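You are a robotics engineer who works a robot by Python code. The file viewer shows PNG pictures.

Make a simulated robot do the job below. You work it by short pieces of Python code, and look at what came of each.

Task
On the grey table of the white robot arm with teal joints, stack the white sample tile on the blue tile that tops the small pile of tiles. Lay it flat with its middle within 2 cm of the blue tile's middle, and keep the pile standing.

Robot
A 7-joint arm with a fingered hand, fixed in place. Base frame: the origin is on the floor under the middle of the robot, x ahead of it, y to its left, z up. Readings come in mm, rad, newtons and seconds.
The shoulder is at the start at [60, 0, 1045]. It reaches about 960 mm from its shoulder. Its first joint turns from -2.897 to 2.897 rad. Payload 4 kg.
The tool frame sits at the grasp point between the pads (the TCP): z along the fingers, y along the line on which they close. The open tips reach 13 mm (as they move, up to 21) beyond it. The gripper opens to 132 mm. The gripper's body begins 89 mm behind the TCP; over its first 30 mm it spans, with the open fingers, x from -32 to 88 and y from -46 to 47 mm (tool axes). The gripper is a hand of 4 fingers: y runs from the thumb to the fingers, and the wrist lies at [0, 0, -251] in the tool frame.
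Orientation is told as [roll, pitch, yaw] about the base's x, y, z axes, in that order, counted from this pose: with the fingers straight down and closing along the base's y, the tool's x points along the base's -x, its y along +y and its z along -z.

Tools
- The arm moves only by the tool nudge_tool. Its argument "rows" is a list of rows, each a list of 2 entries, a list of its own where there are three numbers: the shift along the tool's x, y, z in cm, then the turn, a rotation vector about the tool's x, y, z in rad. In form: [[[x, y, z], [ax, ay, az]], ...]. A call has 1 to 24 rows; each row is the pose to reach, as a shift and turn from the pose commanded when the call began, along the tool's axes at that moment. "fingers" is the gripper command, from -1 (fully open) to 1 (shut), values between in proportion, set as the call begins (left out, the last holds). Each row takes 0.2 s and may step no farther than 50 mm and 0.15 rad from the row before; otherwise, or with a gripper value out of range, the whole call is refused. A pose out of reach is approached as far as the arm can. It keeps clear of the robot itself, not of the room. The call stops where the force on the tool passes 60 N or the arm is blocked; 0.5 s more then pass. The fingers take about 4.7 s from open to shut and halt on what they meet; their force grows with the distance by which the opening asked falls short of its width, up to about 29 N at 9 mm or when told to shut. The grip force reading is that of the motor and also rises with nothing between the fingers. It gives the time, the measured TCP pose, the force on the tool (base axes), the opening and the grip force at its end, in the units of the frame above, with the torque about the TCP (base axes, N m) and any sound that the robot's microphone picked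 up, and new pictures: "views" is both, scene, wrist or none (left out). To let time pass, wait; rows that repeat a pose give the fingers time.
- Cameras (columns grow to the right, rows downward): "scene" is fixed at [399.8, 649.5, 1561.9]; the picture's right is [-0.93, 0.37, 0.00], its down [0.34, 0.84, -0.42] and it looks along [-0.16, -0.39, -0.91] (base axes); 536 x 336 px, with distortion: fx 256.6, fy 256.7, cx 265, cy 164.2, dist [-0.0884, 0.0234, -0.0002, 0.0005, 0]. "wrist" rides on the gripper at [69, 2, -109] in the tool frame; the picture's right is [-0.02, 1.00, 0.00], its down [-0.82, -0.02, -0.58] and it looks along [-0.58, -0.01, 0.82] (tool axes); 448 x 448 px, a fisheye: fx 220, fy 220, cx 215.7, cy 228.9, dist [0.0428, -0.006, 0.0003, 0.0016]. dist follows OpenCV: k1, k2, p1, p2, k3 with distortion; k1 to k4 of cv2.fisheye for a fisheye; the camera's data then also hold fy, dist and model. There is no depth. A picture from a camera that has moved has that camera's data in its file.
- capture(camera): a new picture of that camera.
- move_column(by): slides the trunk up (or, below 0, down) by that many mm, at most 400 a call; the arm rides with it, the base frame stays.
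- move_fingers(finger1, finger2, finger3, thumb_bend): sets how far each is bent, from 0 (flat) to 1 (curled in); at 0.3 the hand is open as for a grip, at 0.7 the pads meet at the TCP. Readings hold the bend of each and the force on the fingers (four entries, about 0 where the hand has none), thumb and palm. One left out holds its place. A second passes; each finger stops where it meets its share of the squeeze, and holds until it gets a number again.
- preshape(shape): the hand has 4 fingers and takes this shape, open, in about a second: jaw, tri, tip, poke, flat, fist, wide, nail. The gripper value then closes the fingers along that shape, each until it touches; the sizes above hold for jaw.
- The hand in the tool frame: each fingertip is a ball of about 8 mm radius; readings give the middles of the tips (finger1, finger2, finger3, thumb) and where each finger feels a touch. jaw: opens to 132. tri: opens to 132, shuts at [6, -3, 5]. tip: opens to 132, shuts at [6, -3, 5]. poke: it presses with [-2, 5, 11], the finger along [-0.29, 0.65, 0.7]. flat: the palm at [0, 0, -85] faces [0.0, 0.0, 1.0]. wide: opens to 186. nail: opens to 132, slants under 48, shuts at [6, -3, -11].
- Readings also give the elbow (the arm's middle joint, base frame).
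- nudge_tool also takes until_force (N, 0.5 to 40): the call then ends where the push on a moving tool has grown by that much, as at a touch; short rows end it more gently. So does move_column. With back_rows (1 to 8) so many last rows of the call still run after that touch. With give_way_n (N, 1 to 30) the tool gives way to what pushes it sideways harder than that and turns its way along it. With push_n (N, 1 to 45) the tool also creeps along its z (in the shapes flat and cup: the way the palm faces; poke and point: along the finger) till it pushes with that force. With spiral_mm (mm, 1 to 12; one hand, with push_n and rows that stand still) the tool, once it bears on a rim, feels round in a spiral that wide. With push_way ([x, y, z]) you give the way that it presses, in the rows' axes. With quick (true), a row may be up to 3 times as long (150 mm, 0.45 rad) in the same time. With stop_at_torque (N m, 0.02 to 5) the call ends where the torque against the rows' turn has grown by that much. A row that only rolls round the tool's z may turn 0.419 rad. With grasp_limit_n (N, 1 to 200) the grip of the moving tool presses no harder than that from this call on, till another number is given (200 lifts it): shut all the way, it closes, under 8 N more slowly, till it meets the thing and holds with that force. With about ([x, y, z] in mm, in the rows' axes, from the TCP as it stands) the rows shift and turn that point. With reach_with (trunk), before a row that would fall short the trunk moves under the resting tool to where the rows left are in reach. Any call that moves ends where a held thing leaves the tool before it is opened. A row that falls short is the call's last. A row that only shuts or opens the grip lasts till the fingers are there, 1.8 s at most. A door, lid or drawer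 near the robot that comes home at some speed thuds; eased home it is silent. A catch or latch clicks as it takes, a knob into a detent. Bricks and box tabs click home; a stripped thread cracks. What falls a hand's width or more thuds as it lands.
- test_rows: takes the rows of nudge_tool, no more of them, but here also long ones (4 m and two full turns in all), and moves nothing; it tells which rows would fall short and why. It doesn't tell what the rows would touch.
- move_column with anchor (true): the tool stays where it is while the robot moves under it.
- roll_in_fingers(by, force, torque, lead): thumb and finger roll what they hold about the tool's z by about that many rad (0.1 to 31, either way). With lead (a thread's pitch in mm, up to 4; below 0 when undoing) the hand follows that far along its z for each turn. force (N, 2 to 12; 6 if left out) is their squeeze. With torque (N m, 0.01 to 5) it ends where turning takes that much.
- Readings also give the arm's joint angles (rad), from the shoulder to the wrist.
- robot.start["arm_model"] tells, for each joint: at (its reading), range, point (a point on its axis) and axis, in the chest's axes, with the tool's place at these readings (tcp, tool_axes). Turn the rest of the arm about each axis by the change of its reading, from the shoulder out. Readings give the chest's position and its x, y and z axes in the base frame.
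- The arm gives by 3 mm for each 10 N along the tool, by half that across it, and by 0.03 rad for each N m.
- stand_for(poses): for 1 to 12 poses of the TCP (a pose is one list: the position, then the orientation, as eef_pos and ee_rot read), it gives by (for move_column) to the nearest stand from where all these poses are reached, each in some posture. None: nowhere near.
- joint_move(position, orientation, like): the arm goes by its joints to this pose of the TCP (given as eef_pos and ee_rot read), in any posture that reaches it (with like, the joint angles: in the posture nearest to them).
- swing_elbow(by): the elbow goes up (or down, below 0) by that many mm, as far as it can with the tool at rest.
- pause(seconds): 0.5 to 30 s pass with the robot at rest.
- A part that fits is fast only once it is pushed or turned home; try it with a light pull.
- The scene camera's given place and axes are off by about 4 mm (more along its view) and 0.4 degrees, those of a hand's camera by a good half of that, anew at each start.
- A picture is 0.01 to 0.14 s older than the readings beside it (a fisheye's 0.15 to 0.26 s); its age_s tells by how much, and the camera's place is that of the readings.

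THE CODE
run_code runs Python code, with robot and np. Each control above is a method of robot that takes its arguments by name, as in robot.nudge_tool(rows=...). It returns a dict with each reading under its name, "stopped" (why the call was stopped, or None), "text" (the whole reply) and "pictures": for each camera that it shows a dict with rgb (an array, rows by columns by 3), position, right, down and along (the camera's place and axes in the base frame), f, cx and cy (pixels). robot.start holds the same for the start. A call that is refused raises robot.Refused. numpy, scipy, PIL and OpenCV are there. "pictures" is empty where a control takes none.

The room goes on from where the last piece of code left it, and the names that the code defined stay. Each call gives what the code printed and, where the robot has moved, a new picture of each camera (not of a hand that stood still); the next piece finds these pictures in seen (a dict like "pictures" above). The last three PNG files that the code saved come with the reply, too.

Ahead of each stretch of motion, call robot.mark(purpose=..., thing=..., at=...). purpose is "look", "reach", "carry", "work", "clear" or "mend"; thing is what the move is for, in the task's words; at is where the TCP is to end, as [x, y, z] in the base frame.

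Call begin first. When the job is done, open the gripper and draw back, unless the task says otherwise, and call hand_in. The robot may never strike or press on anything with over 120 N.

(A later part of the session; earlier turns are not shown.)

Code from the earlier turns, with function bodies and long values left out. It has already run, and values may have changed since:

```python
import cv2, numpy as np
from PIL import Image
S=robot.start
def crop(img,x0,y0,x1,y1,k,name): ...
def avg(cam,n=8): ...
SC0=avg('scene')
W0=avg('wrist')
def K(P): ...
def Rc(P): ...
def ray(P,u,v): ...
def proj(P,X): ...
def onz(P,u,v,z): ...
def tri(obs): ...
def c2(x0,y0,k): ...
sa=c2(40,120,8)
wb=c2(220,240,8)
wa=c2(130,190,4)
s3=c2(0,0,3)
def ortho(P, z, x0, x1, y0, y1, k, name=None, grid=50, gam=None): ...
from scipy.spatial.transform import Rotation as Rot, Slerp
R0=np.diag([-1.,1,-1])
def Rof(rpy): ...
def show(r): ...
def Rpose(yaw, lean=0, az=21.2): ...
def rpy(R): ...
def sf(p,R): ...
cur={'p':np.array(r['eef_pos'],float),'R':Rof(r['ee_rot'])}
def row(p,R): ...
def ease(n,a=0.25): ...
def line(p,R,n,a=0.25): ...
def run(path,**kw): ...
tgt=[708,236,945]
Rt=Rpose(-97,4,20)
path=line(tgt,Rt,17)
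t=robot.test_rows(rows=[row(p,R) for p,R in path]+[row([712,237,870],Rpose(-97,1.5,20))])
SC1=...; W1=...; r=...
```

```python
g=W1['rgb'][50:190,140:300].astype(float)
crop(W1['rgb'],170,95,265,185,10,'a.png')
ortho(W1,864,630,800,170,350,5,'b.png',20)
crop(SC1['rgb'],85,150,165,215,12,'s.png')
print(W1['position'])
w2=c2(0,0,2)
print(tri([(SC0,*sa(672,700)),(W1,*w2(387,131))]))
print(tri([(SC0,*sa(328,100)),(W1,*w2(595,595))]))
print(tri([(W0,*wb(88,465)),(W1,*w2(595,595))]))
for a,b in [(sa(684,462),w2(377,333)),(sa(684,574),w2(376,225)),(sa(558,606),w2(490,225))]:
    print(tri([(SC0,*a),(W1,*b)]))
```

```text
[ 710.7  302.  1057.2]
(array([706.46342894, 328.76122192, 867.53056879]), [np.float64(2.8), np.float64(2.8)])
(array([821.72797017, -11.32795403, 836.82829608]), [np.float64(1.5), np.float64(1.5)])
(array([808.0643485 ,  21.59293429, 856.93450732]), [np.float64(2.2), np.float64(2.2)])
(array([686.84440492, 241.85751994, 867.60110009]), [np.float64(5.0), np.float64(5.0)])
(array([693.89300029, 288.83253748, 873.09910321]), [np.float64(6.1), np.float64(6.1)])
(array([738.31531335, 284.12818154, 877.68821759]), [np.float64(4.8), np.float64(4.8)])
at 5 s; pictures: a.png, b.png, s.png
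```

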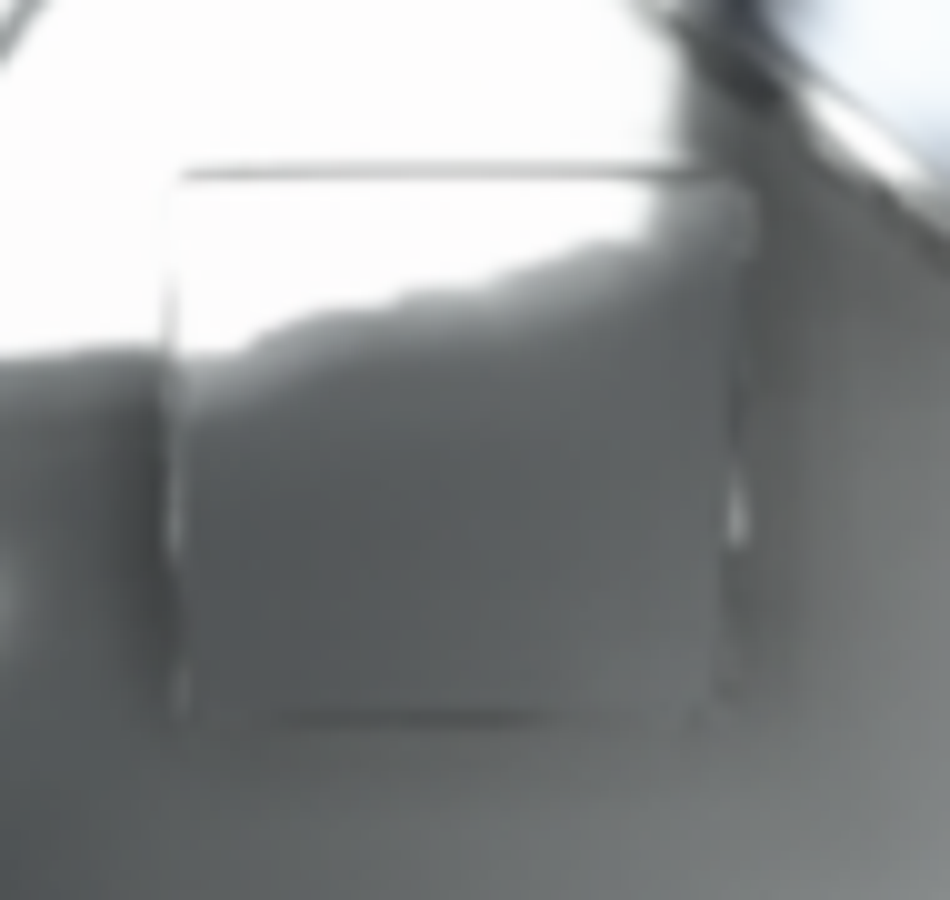

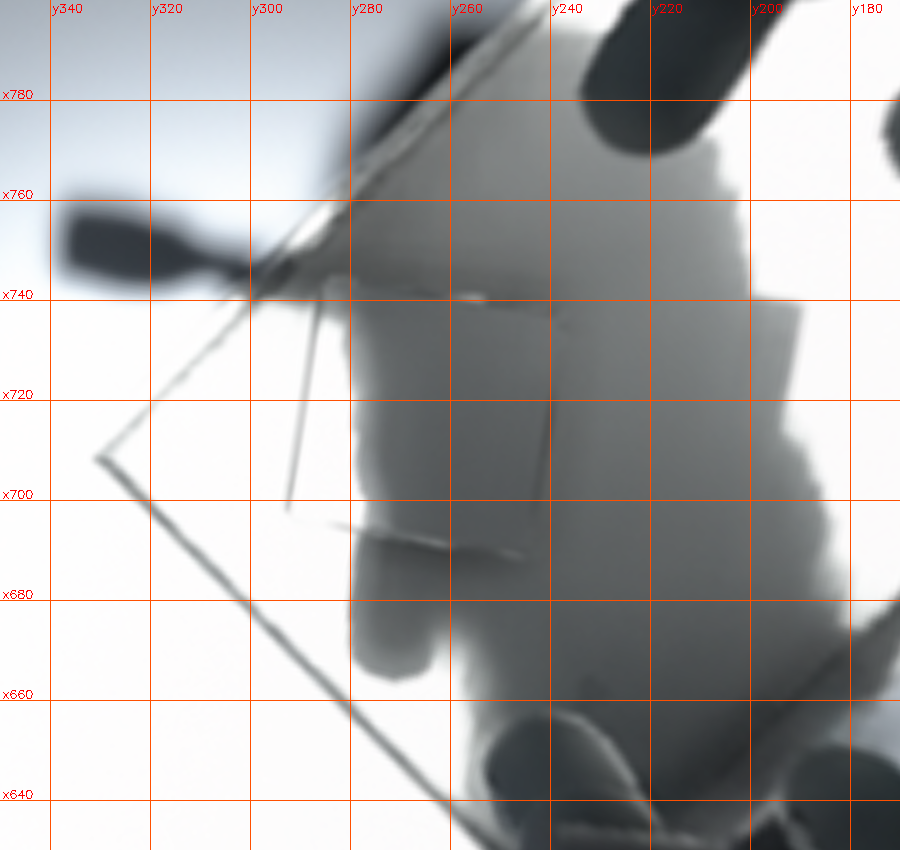

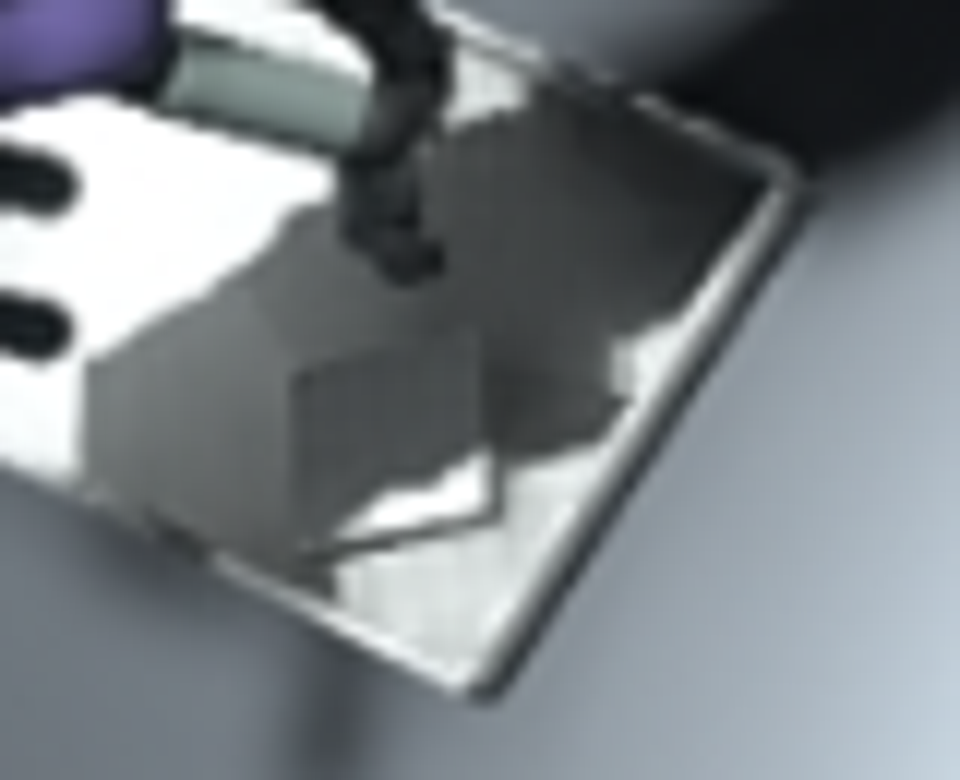

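```python
r1=r
def tipsW(r): return np.array(r['eef_pos'])+np.array(r['fingertips'])@Rof(r['ee_rot']).T
def overlay(P,box,k,name,spheres=[],polys=[],gam=1):
    x0,y0,x1,y1=box
    im=np.array(Image.fromarray(P['rgb'][y0:y1,x0:x1]).resize(((x1-x0)*k,(y1-y0)*k),Image.BICUBIC))
    im=np.ascontiguousarray((255*(im/255.)**gam).astype(np.uint8))
    f=lambda X:((proj(P,X)-[x0,y0]+0.5)*k).round().astype(np.int32)
    for c in spheres:
        d=c-P['position']; d/=np.linalg.norm(d); a=np.cross(d,[1,0,0]); a/=np.linalg.norm(a); b=np.cross(d,a)
        t=np.linspace(0,2*np.pi,40)[:,None]
        cv2.polylines(im,[f(c+8*(np.cos(t)*a+np.sin(t)*b))],True,(255,0,0),1)
    for pl in polys:
        pl=np.array(pl,float); q=np.concatenate([np.linspace(pl[i],pl[(i+1)%len(pl)],20) for i in range(len(pl))])
        cv2.polylines(im,[f(q)],True,(0,255,0),1)
    Image.fromarray(im).save(name)
overlay(W1,(100,150,350,270),5,'a.png',tipsW(r1),gam=0.7)
overlay(SC1,(60,135,140,200),12,'b.png',tipsW(r1),gam=0.7)
overlay(SC0,(125,40,185,95),14,'s.png',tipsW(S),gam=0.7)
```

```text
at 5 s; pictures: a.png, b.png, s.png
```

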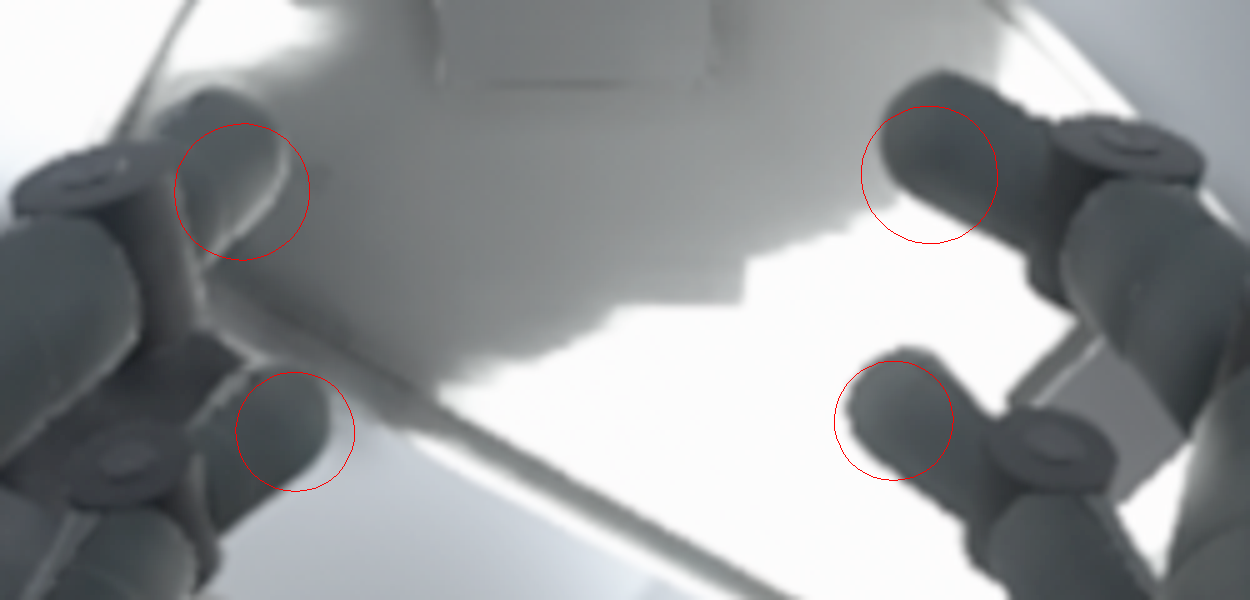

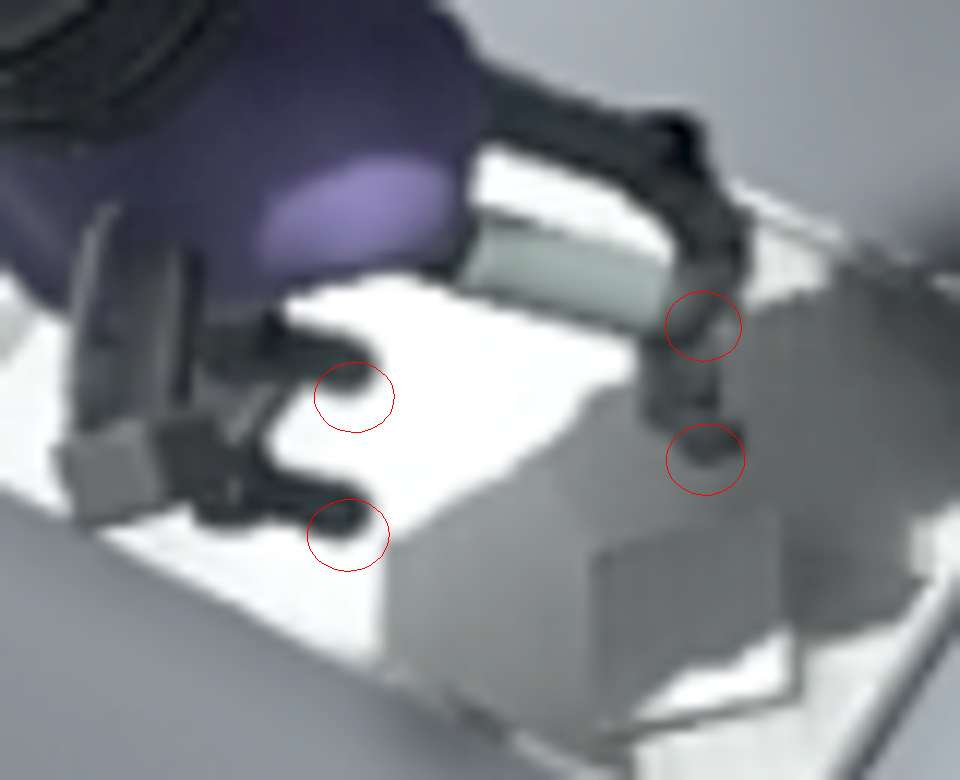

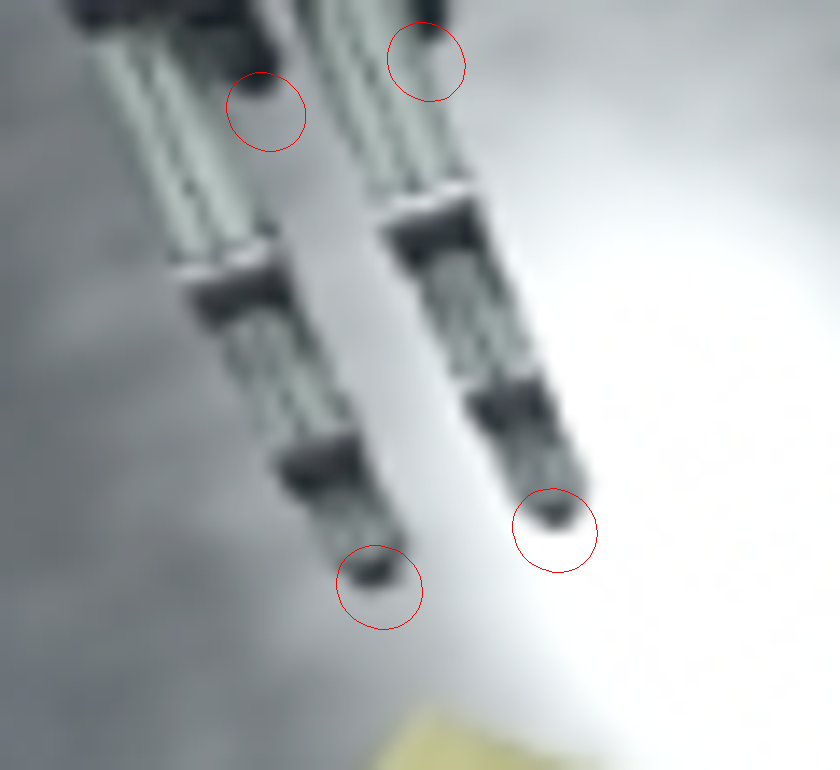

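```python
from scipy.optimize import least_squares
def adj(P,e):
    Q=dict(P); R=Rc(P); Q['position']=P['position']+R@e[:3]; R2=R@Rot.from_rotvec(e[3:]).as_matrix()
    Q['right'],Q['down'],Q['along']=R2.T; return Q
oa=c2(100,150,5); ob=c2(60,135,12); oc=c2(125,40,14); od=c2(85,150,12); oe=c2(170,95,10)
T1=tipsW(r1); T0=tipsW(S)
known=[(W1,oa(945,136),T1[0],1.2),(W1,oa(900,402),T1[1],1.2),(W1,oa(276,418),T1[2],1.2),(W1,oa(222,152),T1[3],1.2),
 (SC1,ob(338,510),T1[0],.6),(SC1,ob(345,365),T1[1],.6),(SC1,ob(708,435),T1[3],.6),
 (SC0,oc(367,552),T0[1],.6),(SC0,oc(549,494),T0[0],.6),(SC0,oc(248,62),T0[2],.8)]
free={'tray1':[(SC0,sa(328,100)),(W0,wb(88,465)),(W1,w2(595,595))],'tray2':[(SC0,sa(88,403)),(W0,wb(415,662))],'table':[(SC0,s3(152,287)),(W0,wa(48,510))],
 'blkfar':[(SC0,sa(202,402)),(W0,wb(484,568))],'blk1':[(SC0,sa(280,302)),(W0,wb(398,510))],'screw':[(SC0,sa(148,404)),(W0,wb(416,592))],
 'w1':[(SC1,od(478,332)),(W1,oe(182,715))],'w2':[(SC1,od(490,508)),(W1,oe(168,182))],'w3':[(SC1,od(295,548)),(W1,oe(750,185))],'w4':[(SC1,od(293,378)),(W1,oe(718,712))]}
def BA():
    names=list(free)
    x0=np.r_[np.zeros(12),np.concatenate([tri([(P,*uv) for P,uv in free[n]])[0] for n in names])]
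    def res(x):
        es,ew=x[:6],x[6:12]; A=lambda P:adj(P,ew if P['model']=='fisheye' else es)
        o=[es[:3]/[4,4,6],es[3:]/0.007,ew[:3]/[2.4,2.4,3.5],ew[3:]/0.004]
        for P,uv,X,s in known: o.append((proj(A(P),X)[0]-uv)/s)
        for i,n in enumerate(names):
            for P,uv in free[n]: o.append((proj(A(P),x[12+3*i:15+3*i])[0]-uv)/0.6)
        return np.concatenate(o)
    s=least_squares(res,x0,x_scale='jac'); sd=np.sqrt(np.diag(np.linalg.inv(s.jac.T@s.jac)))
    print(s.x[:12].round(4),'rms',np.sqrt(np.mean(s.fun**2)).round(2),np.abs(s.fun).max().round(2))
    out={}
    for i,n in enumerate(names): out[n]=s.x[12+3*i:15+3*i]; print(n,out[n].round(1),sd[12+3*i:15+3*i].round(1))
    return s.x[:6],s.x[6:12],out
es,ew,pts=BA()
w=np.array([pts[k] for k in ('w1','w2','w3','w4')]); print(w.mean(0),[ (np.linalg.norm(w[i]-w[i-1]).round(1),np.degrees(np.arctan2(*(w[i]-w[i-1])[1::-1])).round(1)) for i in range(4)])
crop(W1['rgb'],270,200,350,310,9,'a.png')
crop(SC0['rgb'],45,145,100,190,18,'b.png')
ortho(adj(W1,ew),w.mean(0)[2],630,800,170,350,5,'s.png',20,0.7);
```

```text
[-2.4441e+00  4.4140e-01  1.1836e+00 -8.5000e-03  3.8000e-03  1.0000e-04
  6.9930e-01  2.2272e+00  6.3879e+00 -4.1000e-03 -2.1000e-03  1.0000e-04] rms 0.51 1.83
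tray1 [806.2  21.  859.6] [1.  1.5 1.8]
tray2 [911.1 126.2 863. ] [2.7 1.7 2.8]
table [ 917.1 -208.8  843.8] [4.6 3.6 4.1]
blkfar [868.8 141.  857.7] [2.4 1.6 2.7]
blk1 [834.  109.1 858.6] [2.4 1.6 2.6]
screw [896.9 126.3 847.2] [2.6 1.7 2.9]
w1 [688.6 239.9 862. ] [0.7 1.4 3.7]
w2 [696.  286.  857.2] [0.7 0.8 3.4]
w3 [744.8 278.2 857.1] [1.1 0.9 4.5]
w4 [736.9 230.9 858. ] [1.1 2.  5.4]
[716.55875881 258.74359058 858.56831187] [(np.float64(49.3), np.float64(169.4)), (np.float64(47.0), np.float64(80.9)), (np.float64(49.4), np.float64(-9.0)), (np.float64(48.0), np.float64(-99.5))]
at 5 s; pictures: a.png, b.png, s.png
```

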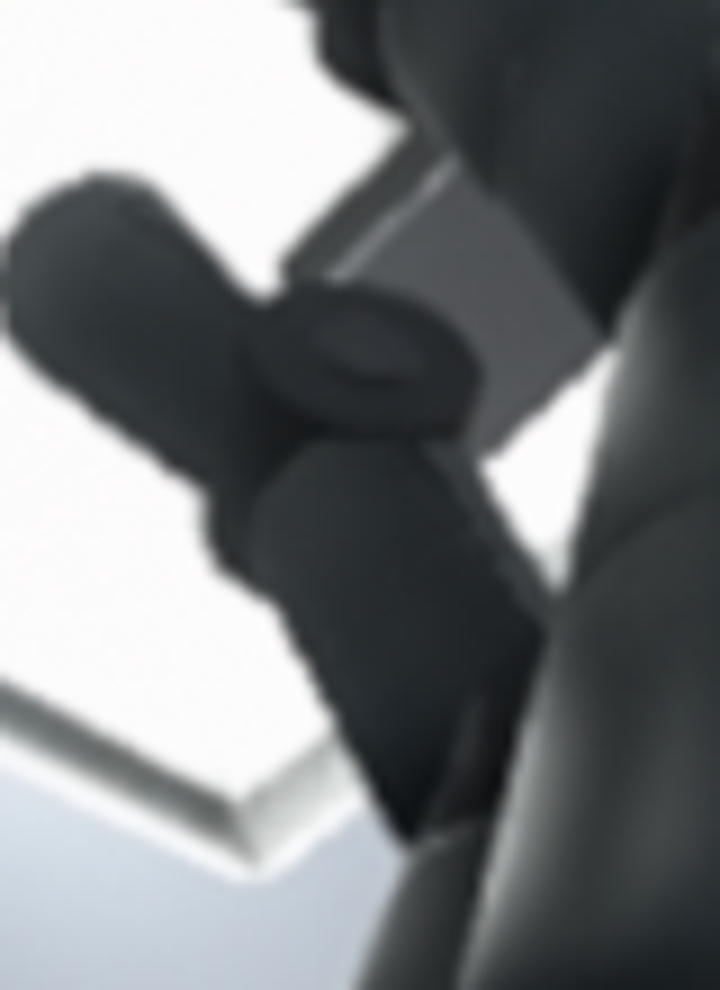

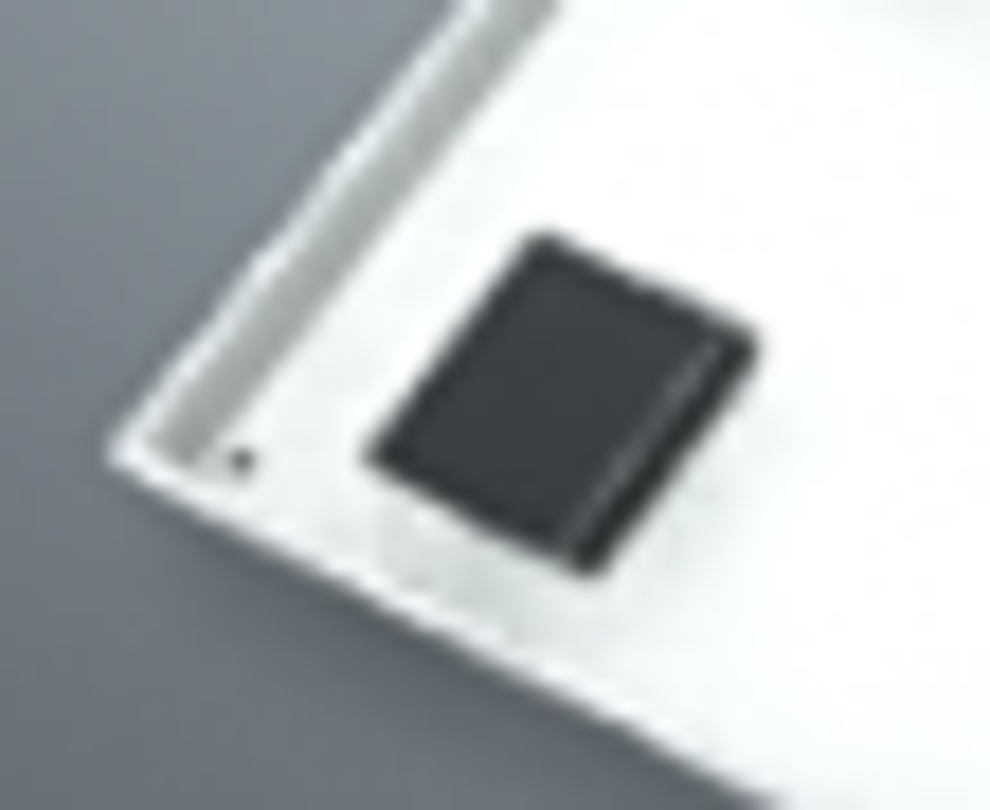

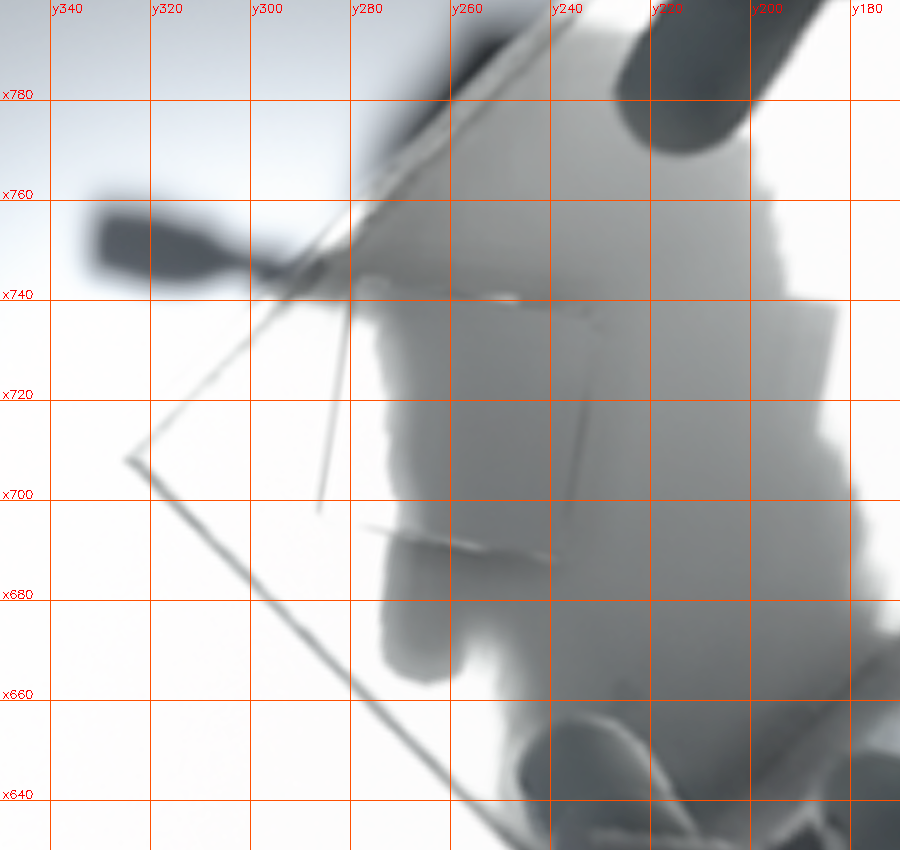

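```python
C=np.array([716.5,258.7]); Rg=Rpose(-99.5,0.6,-9.5)
def tcp_for(c,ztip,R): return np.r_[c,ztip]-R@np.array([17.6,0,5])
pg=tcp_for(C,856,Rg); Rm=Rpose(-99.5,1.5,5); pm=tcp_for(C,875,Rm); print(pg,pm)
path=line(pm,Rm,7,0.4)
t=robot.test_rows(rows=[row(p,R) for p,R in path]+[row(tcp_for(C,864,Rg),Rg),row(pg,Rg)]); print(t['text'])
if 'every row' in t['text']:
    robot.mark(purpose='reach',thing='white sample tile',at=[float(x) for x in pg])
    r=r2=run(path,fingers=0.065,grasp_limit_n=14)
    W2=avg('wrist'); SC2=avg('scene')
    overlay(adj(W2,ew),(100,70,350,280),4,'a.png',tipsW(r2),[w],gam=0.7)
    ortho(adj(W2,ew),858,630,800,170,350,5,'s.png',20,0.7);
    overlay(adj(SC2,es),(80,145,160,215),12,'b.png',tipsW(r2),[w],gam=0.7)
    print(tipsW(r2))
```

```text
[713.54352129 241.35001513 860.99972585] [713.46627977 241.33009767 879.88293298]
every row is in reach
fingertips at the last pose, as now bent (base frame): [[757.0, 253.0, 858.0], [751.0, 218.0, 858.0], [672.0, 231.0, 857.0], [677.0, 267.0, 857.0]]
time_s: 6.5
eef_pos: [715.1, 242.4, 881.5]
ee_rot: [0.026, 0.012, -1.739]
contact_force: [-0.6, 0.1, -0.1]
ft_torque: [0.02, 0.0, -0.01]
gripper_width: 61.7
grasp_force: 0.0
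shape: tri
bend: [0.51, 0.51, 0.51, 0.51]
finger forces: [0.0, 0.0, 0.1, 0.0, 0.1, 0.0]
fingertips: [[18.3, 38.3, 5.1], [-17.2, 39.3, 5.1], [-18.3, -39.1, 4.5], [17.6, -39.1, 5.0]]
joint angles: [-0.41, 1.213, -0.229, 0.503, 0.218, 1.408, 0.466]
elbow: [392.4, 133.3, 1138.9]
joints allow a turn about the tool's z of: [2.618, -3.665]
trunk travel left (down, up): [-490.0, 100.0]
chest position: [0.3, 0.1, 1045.2]
chest axes: [[1.0, -0.0006, -0.0002], [0.0006, 1.0, -0.0001], [0.0002, 0.0001, 1.0]]
[[756.04908138 254.05707455 877.61730163]
 [751.09189754 218.89294037 877.21730705]
 [673.62784583 230.94880738 875.76583779]
 [679.65131035 266.34334246 875.69683243]]
at 7 s; pictures: scene, wrist, a.png, s.png, b.png
```

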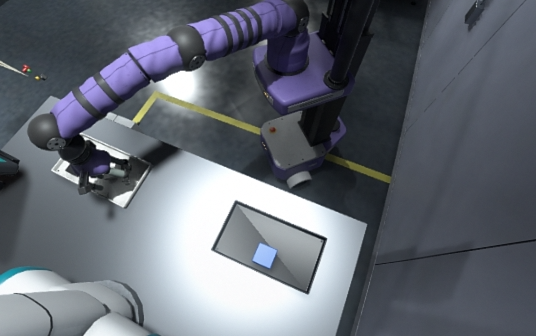

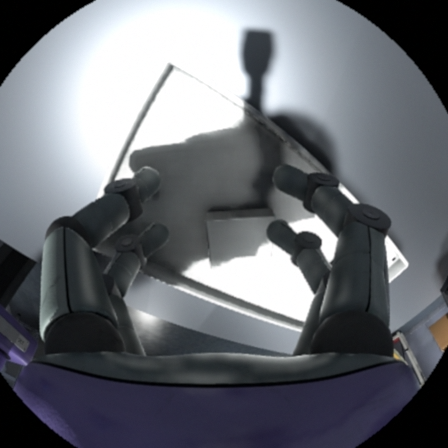

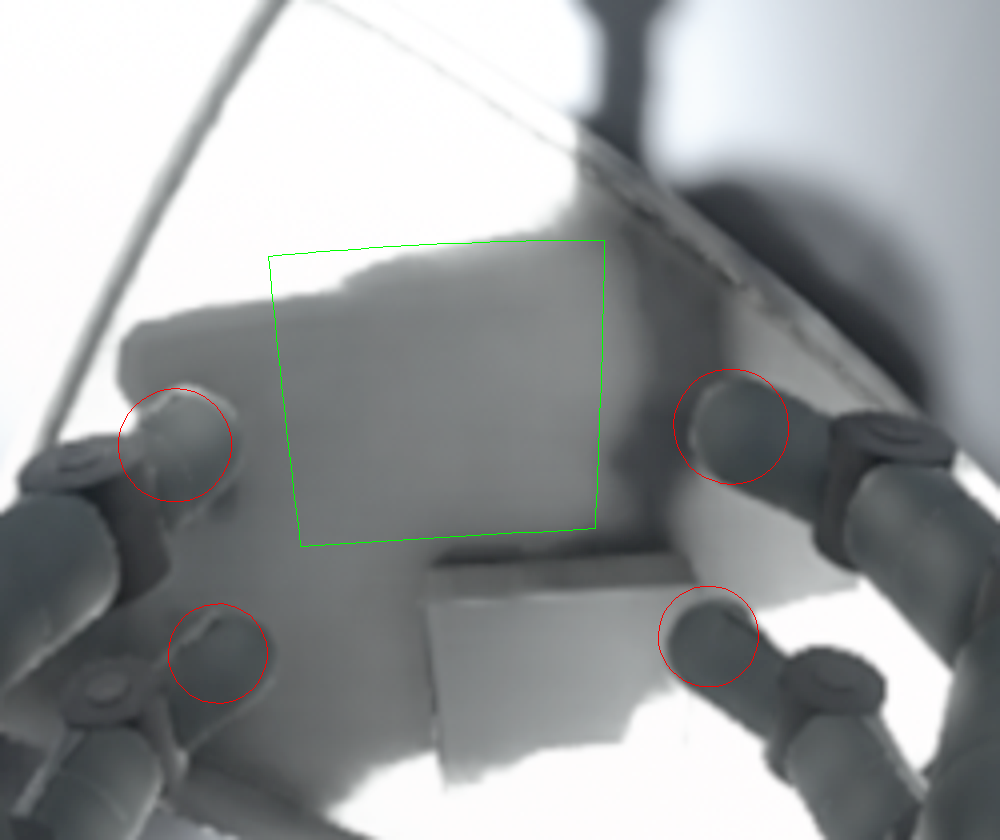

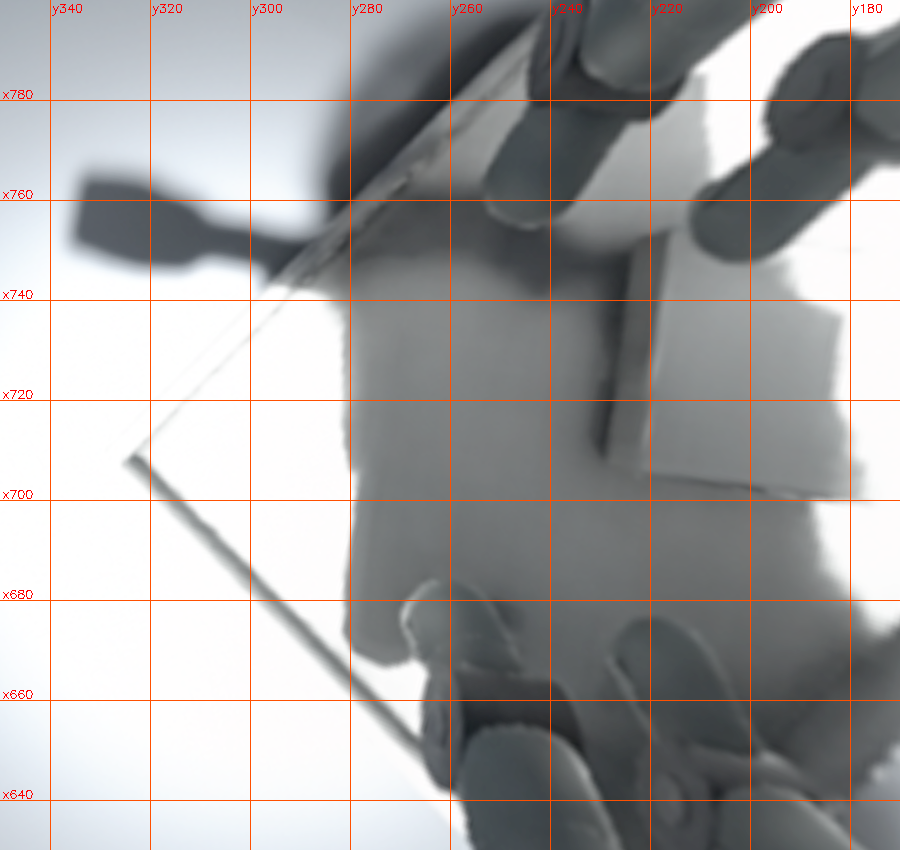

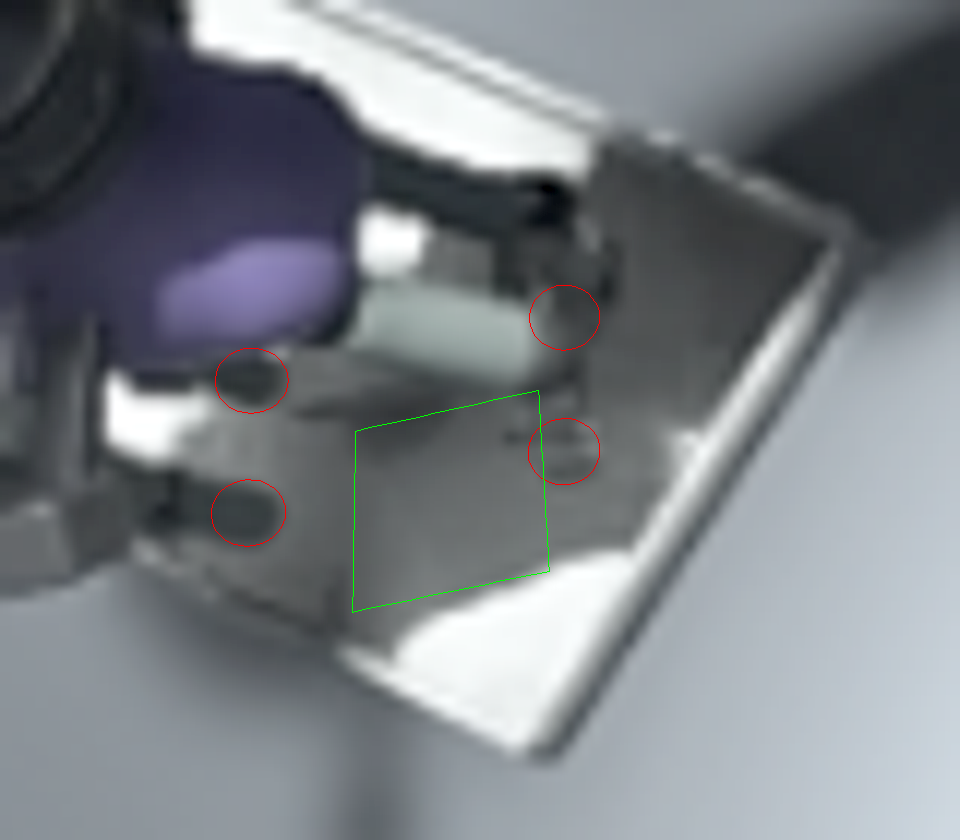

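```python
W2b=avg('wrist'); print(np.abs(W2b['rgb'].astype(int)-W2['rgb']).max())
overlay(W2b,(195,195,295,285),10,'a.png',gam=1)
ortho(adj(W2b,ew),858,670,790,140,260,8,'s.png',10,1.0);
g=W2b['rgb'][195:285,195:295].astype(float).mean(2)
g=np.clip((g-225)/30*255,0,255).astype(np.uint8)
Image.fromarray(g).resize((1000,900),Image.BICUBIC).save('b.png')
```

```text
4
at 7 s; pictures: a.png, s.png, b.png
```

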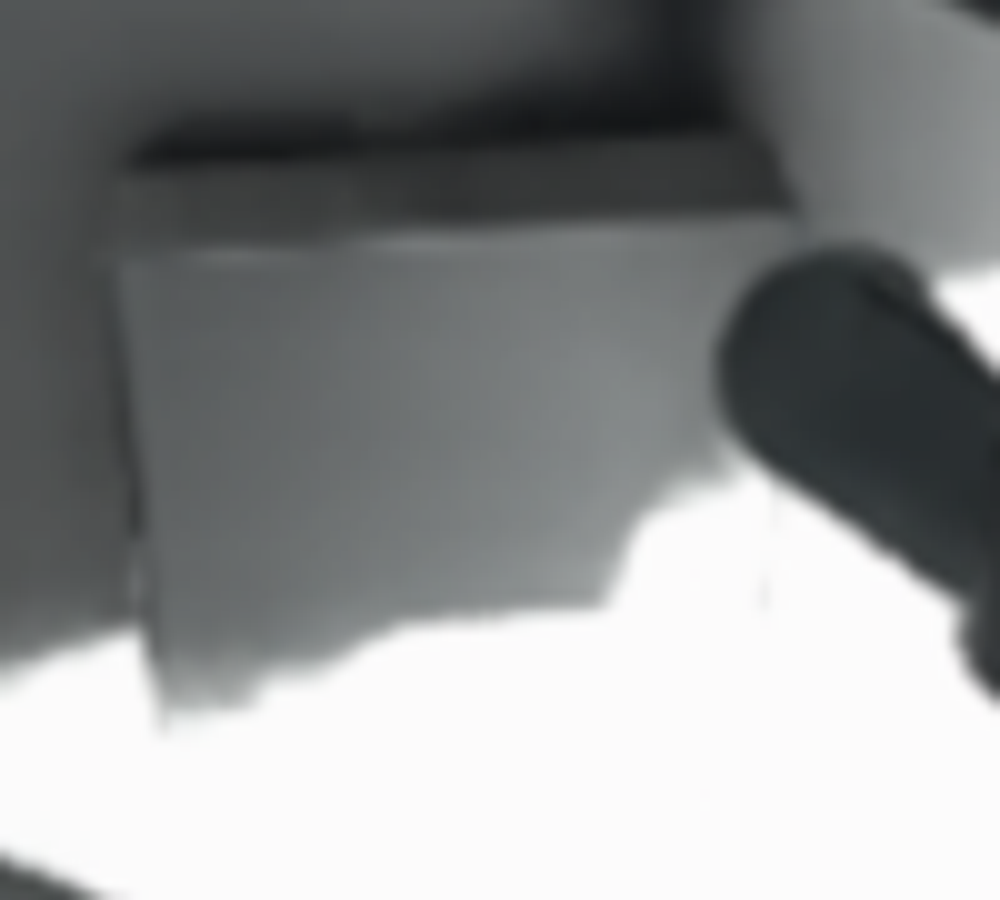

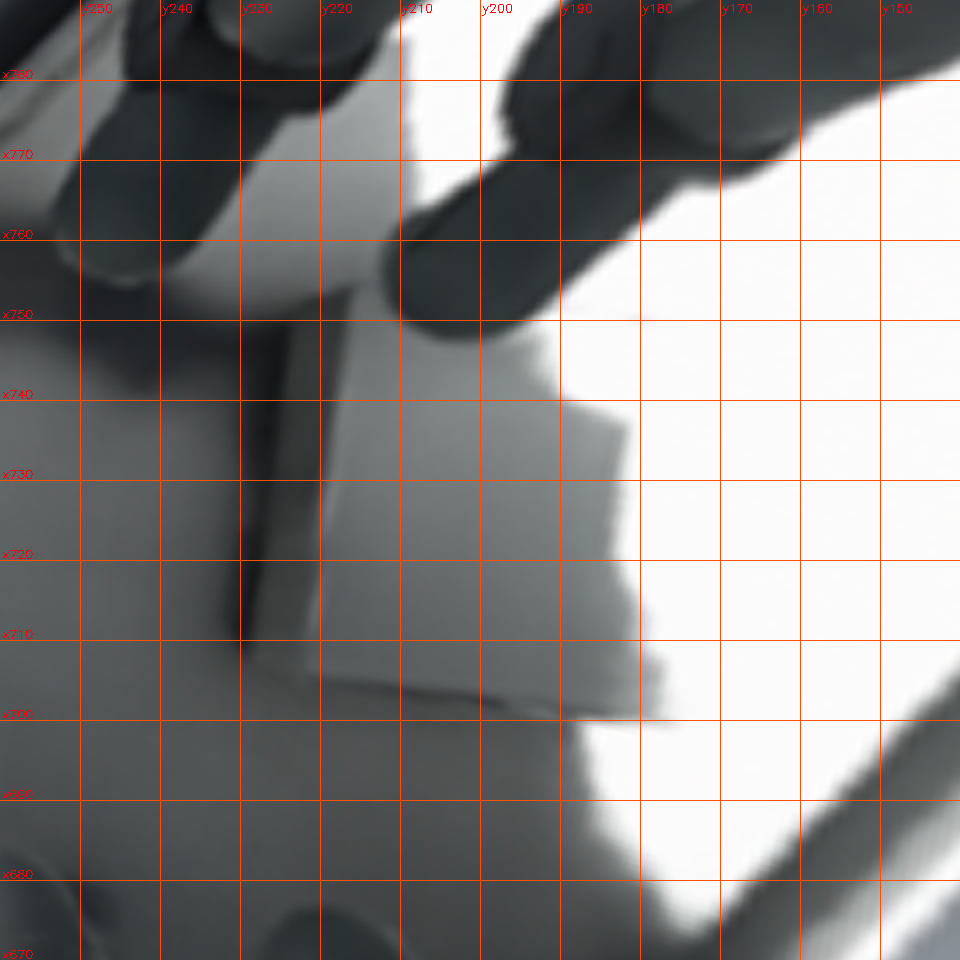

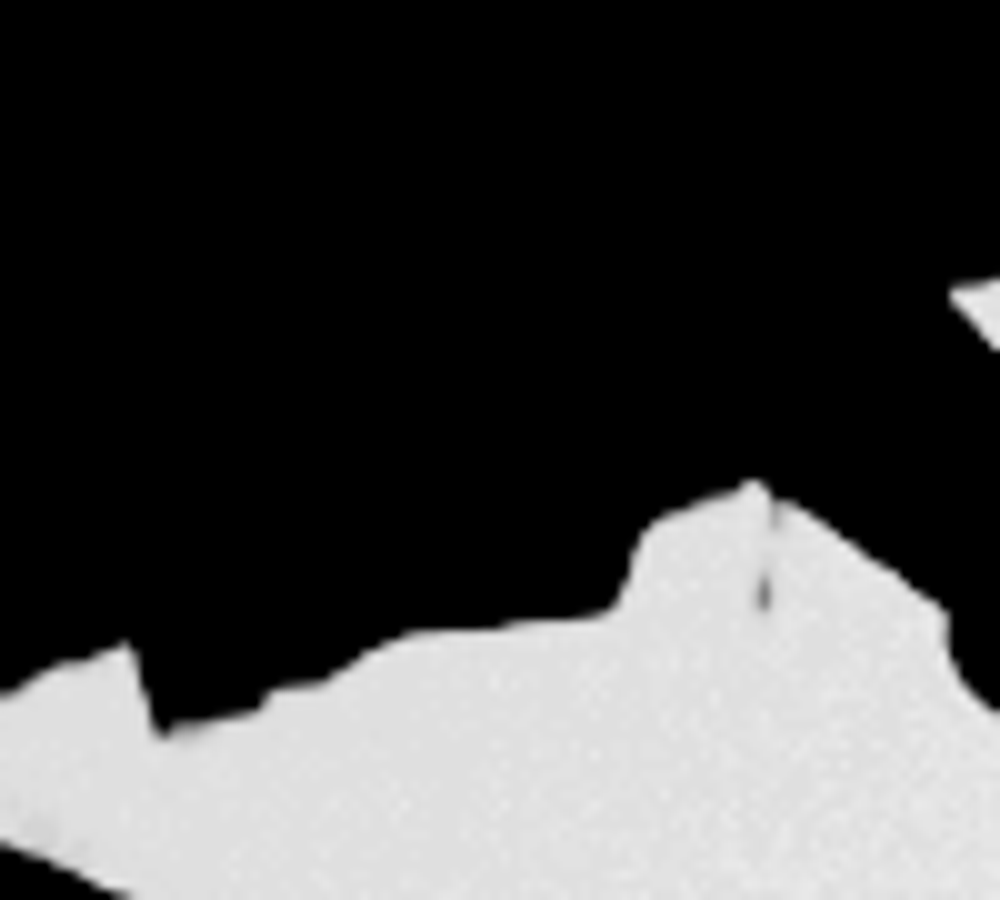

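```python
C=np.array([727.2,194.4]); Rm=Rpose(-97,1.2,16); pm=np.r_[C-[0.8,0.5],877]
robot.mark(purpose='reach',thing='white sample tile',at=[727.2,194.4,860])
r=r3=run(line(pm,Rm,5,0.45))
W3=avg('wrist')
def sq(c,z,yaw,s=49.5):
    a=np.radians(yaw); ex=np.array([np.cos(a),np.sin(a)]); ey=np.array([-ex[1],ex[0]])
    return np.array([np.r_[c+s/2*(i*ex+j*ey),z] for i,j in ((1,1),(1,-1),(-1,-1),(-1,1))])
overlay(adj(W3,ew),(100,70,350,280),4,'a.png',tipsW(r3),[sq(C,858,-7)],gam=0.7)
ortho(adj(W3,ew),858,670,790,140,260,8,'s.png',10,0.8);
print(tipsW(r3))
```

```text
time_s: 8.0
eef_pos: [727.7, 196.3, 876.8]
ee_rot: [0.022, 0.008, -1.691]
contact_force: [-0.3, -1.1, -0.3]
ft_torque: [-0.01, 0.02, -0.03]
gripper_width: 61.7
grasp_force: 0.0
shape: tri
bend: [0.51, 0.51, 0.51, 0.51]
finger forces: [0.1, 0.0, 0.0, 0.1, 0.0, 0.1]
fingertips: [[18.3, 38.3, 5.1], [-17.2, 39.3, 5.1], [-18.3, -39.1, 4.5], [17.6, -39.1, 5.0]]
joint angles: [-0.339, 1.203, -0.218, 0.534, 0.208, 1.393, 0.347]
elbow: [397.4, 112.1, 1141.9]
joints allow a turn about the tool's z of: [2.793, -3.491]
trunk travel left (down, up): [-490.0, 100.0]
chest position: [0.1, -0.0, 1045.2]
chest axes: [[1.0, 0.0005, -0.0004], [-0.0005, 1.0, 0.0], [0.0004, 0.0, 1.0]]
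[[768.02426275 209.89610996 872.69030082]
 [764.75996019 174.53333737 872.42830137]
 [686.80058515 182.85084081 871.29473139]
 [691.11677412 218.49330546 871.08206532]]
at 8 s; pictures: scene, wrist, a.png, s.png
```

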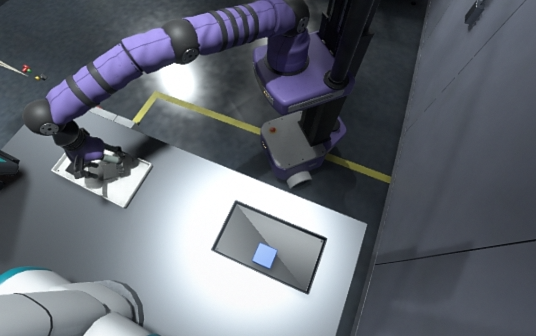

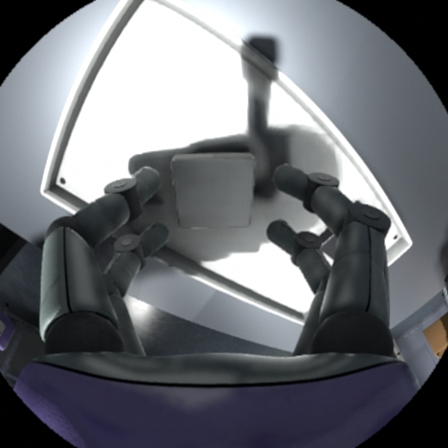

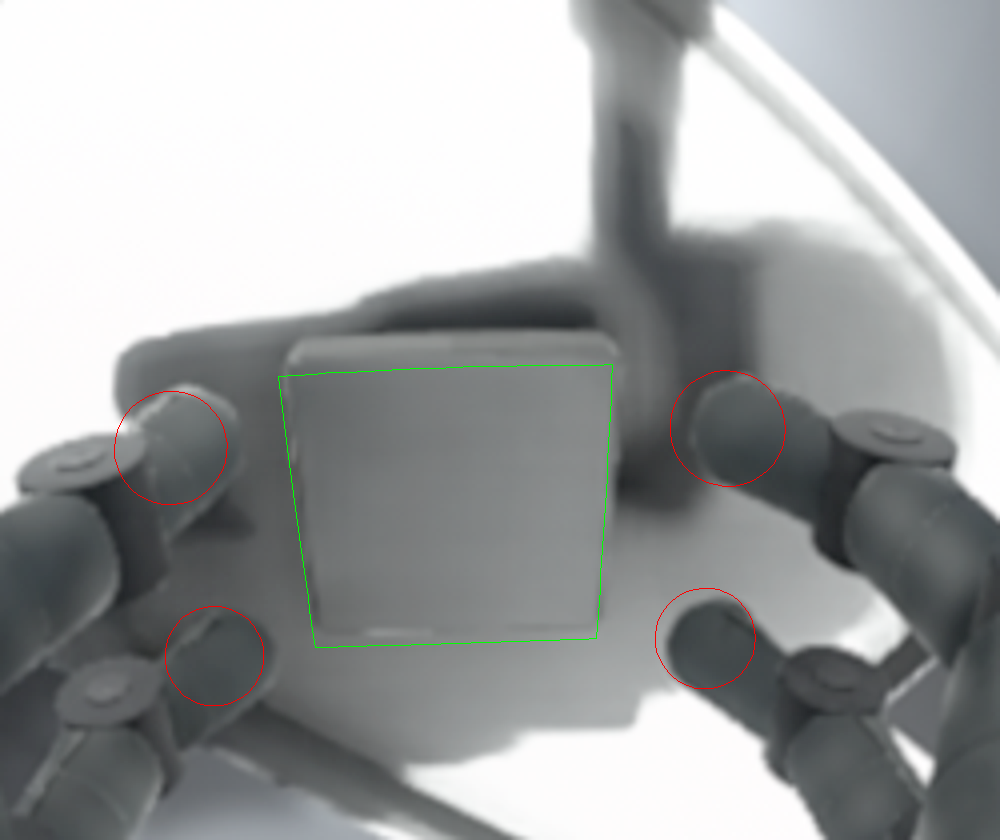

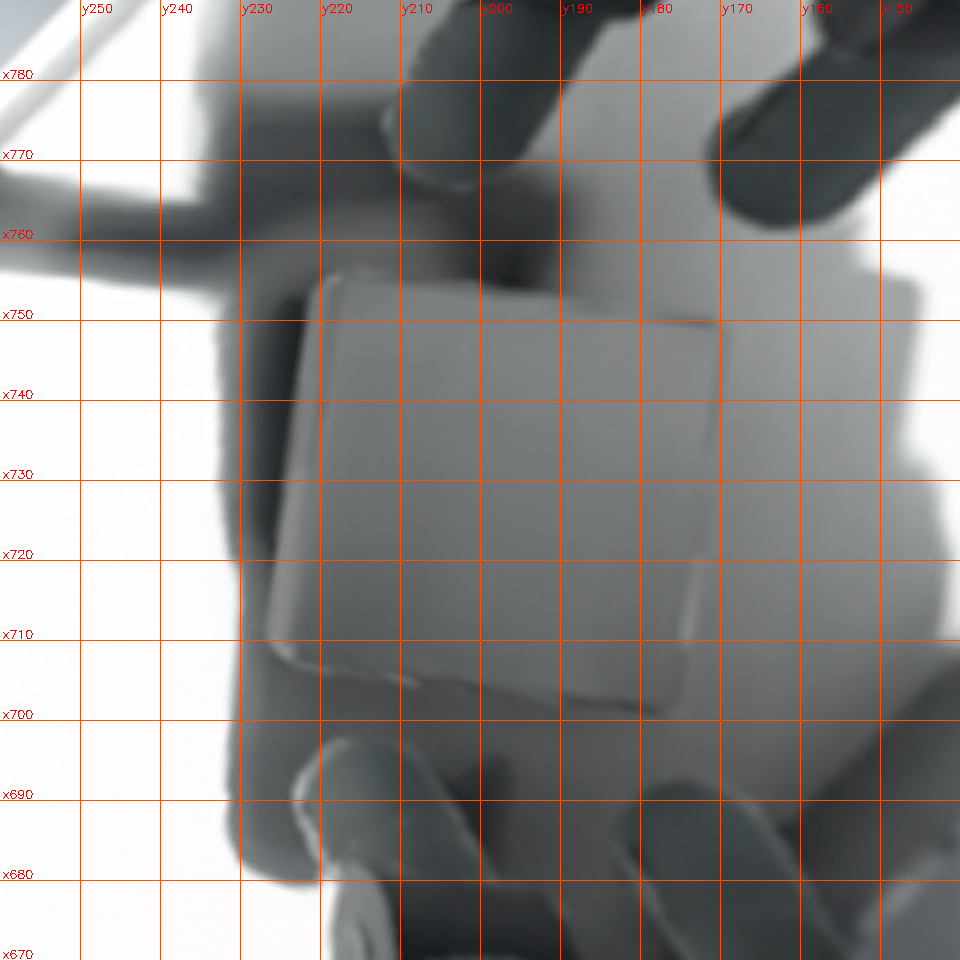

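```python
Rg=Rpose(-97,0.4,16); pg=np.r_[cur['p'][:2]+[0.3,0.5],855]
robot.mark(purpose='reach',thing='white sample tile',at=[728,196,860])
r=r4=run(line(pg,Rg,8,0.35),until_force=3)
W4=avg('wrist',4)
overlay(adj(W4,ew),(100,70,350,280),4,'a.png',tipsW(r4),[sq(np.array([728,196]),858,-7)],gam=0.7)
print(tipsW(r4))
```

```text
time_s: 9.8
eef_pos: [727.9, 195.6, 863.3]
ee_rot: [0.006, 0.002, -1.694]
contact_force: [1.0, 0.6, 2.5]
ft_torque: [-0.05, 0.11, 0.01]
gripper_width: 61.8
grasp_force: 0.1
shape: tri
bend: [0.51, 0.51, 0.51, 0.51]
finger forces: [0.1, 0.0, 2.5, 0.0, 0.0, 0.0]
fingertips: [[18.3, 38.3, 5.1], [-17.2, 39.3, 5.1], [-18.3, -39.1, 4.5], [17.6, -39.1, 5.0]]
touch: [-, -, [-19.3, -40.2, 13.8], -]
joint angles: [-0.335, 1.244, -0.216, 0.49, 0.206, 1.41, 0.354]
elbow: [405.1, 111.7, 1130.0]
joints allow a turn about the tool's z of: [2.793, -3.491]
trunk travel left (down, up): [-490.0, 100.0]
chest position: [0.0, 0.1, 1045.2]
chest axes: [[1.0, 0.0001, -0.0001], [-0.0001, 1.0, -0.0001], [0.0001, 0.0001, 1.0]]
stopped in row 7: the force on the tool changed by as much as was asked; the commanded pose now lies on the row's line, as far along as the tool got
[[768.18949073 209.06046862 858.46650014]
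 [764.81922627 173.70672635 858.40150014]
 [686.87611126 182.24982847 858.5288919 ]
 [691.29103333 217.87825977 858.10070185]]
at 10 s; pictures: scene, wrist, a.png
```

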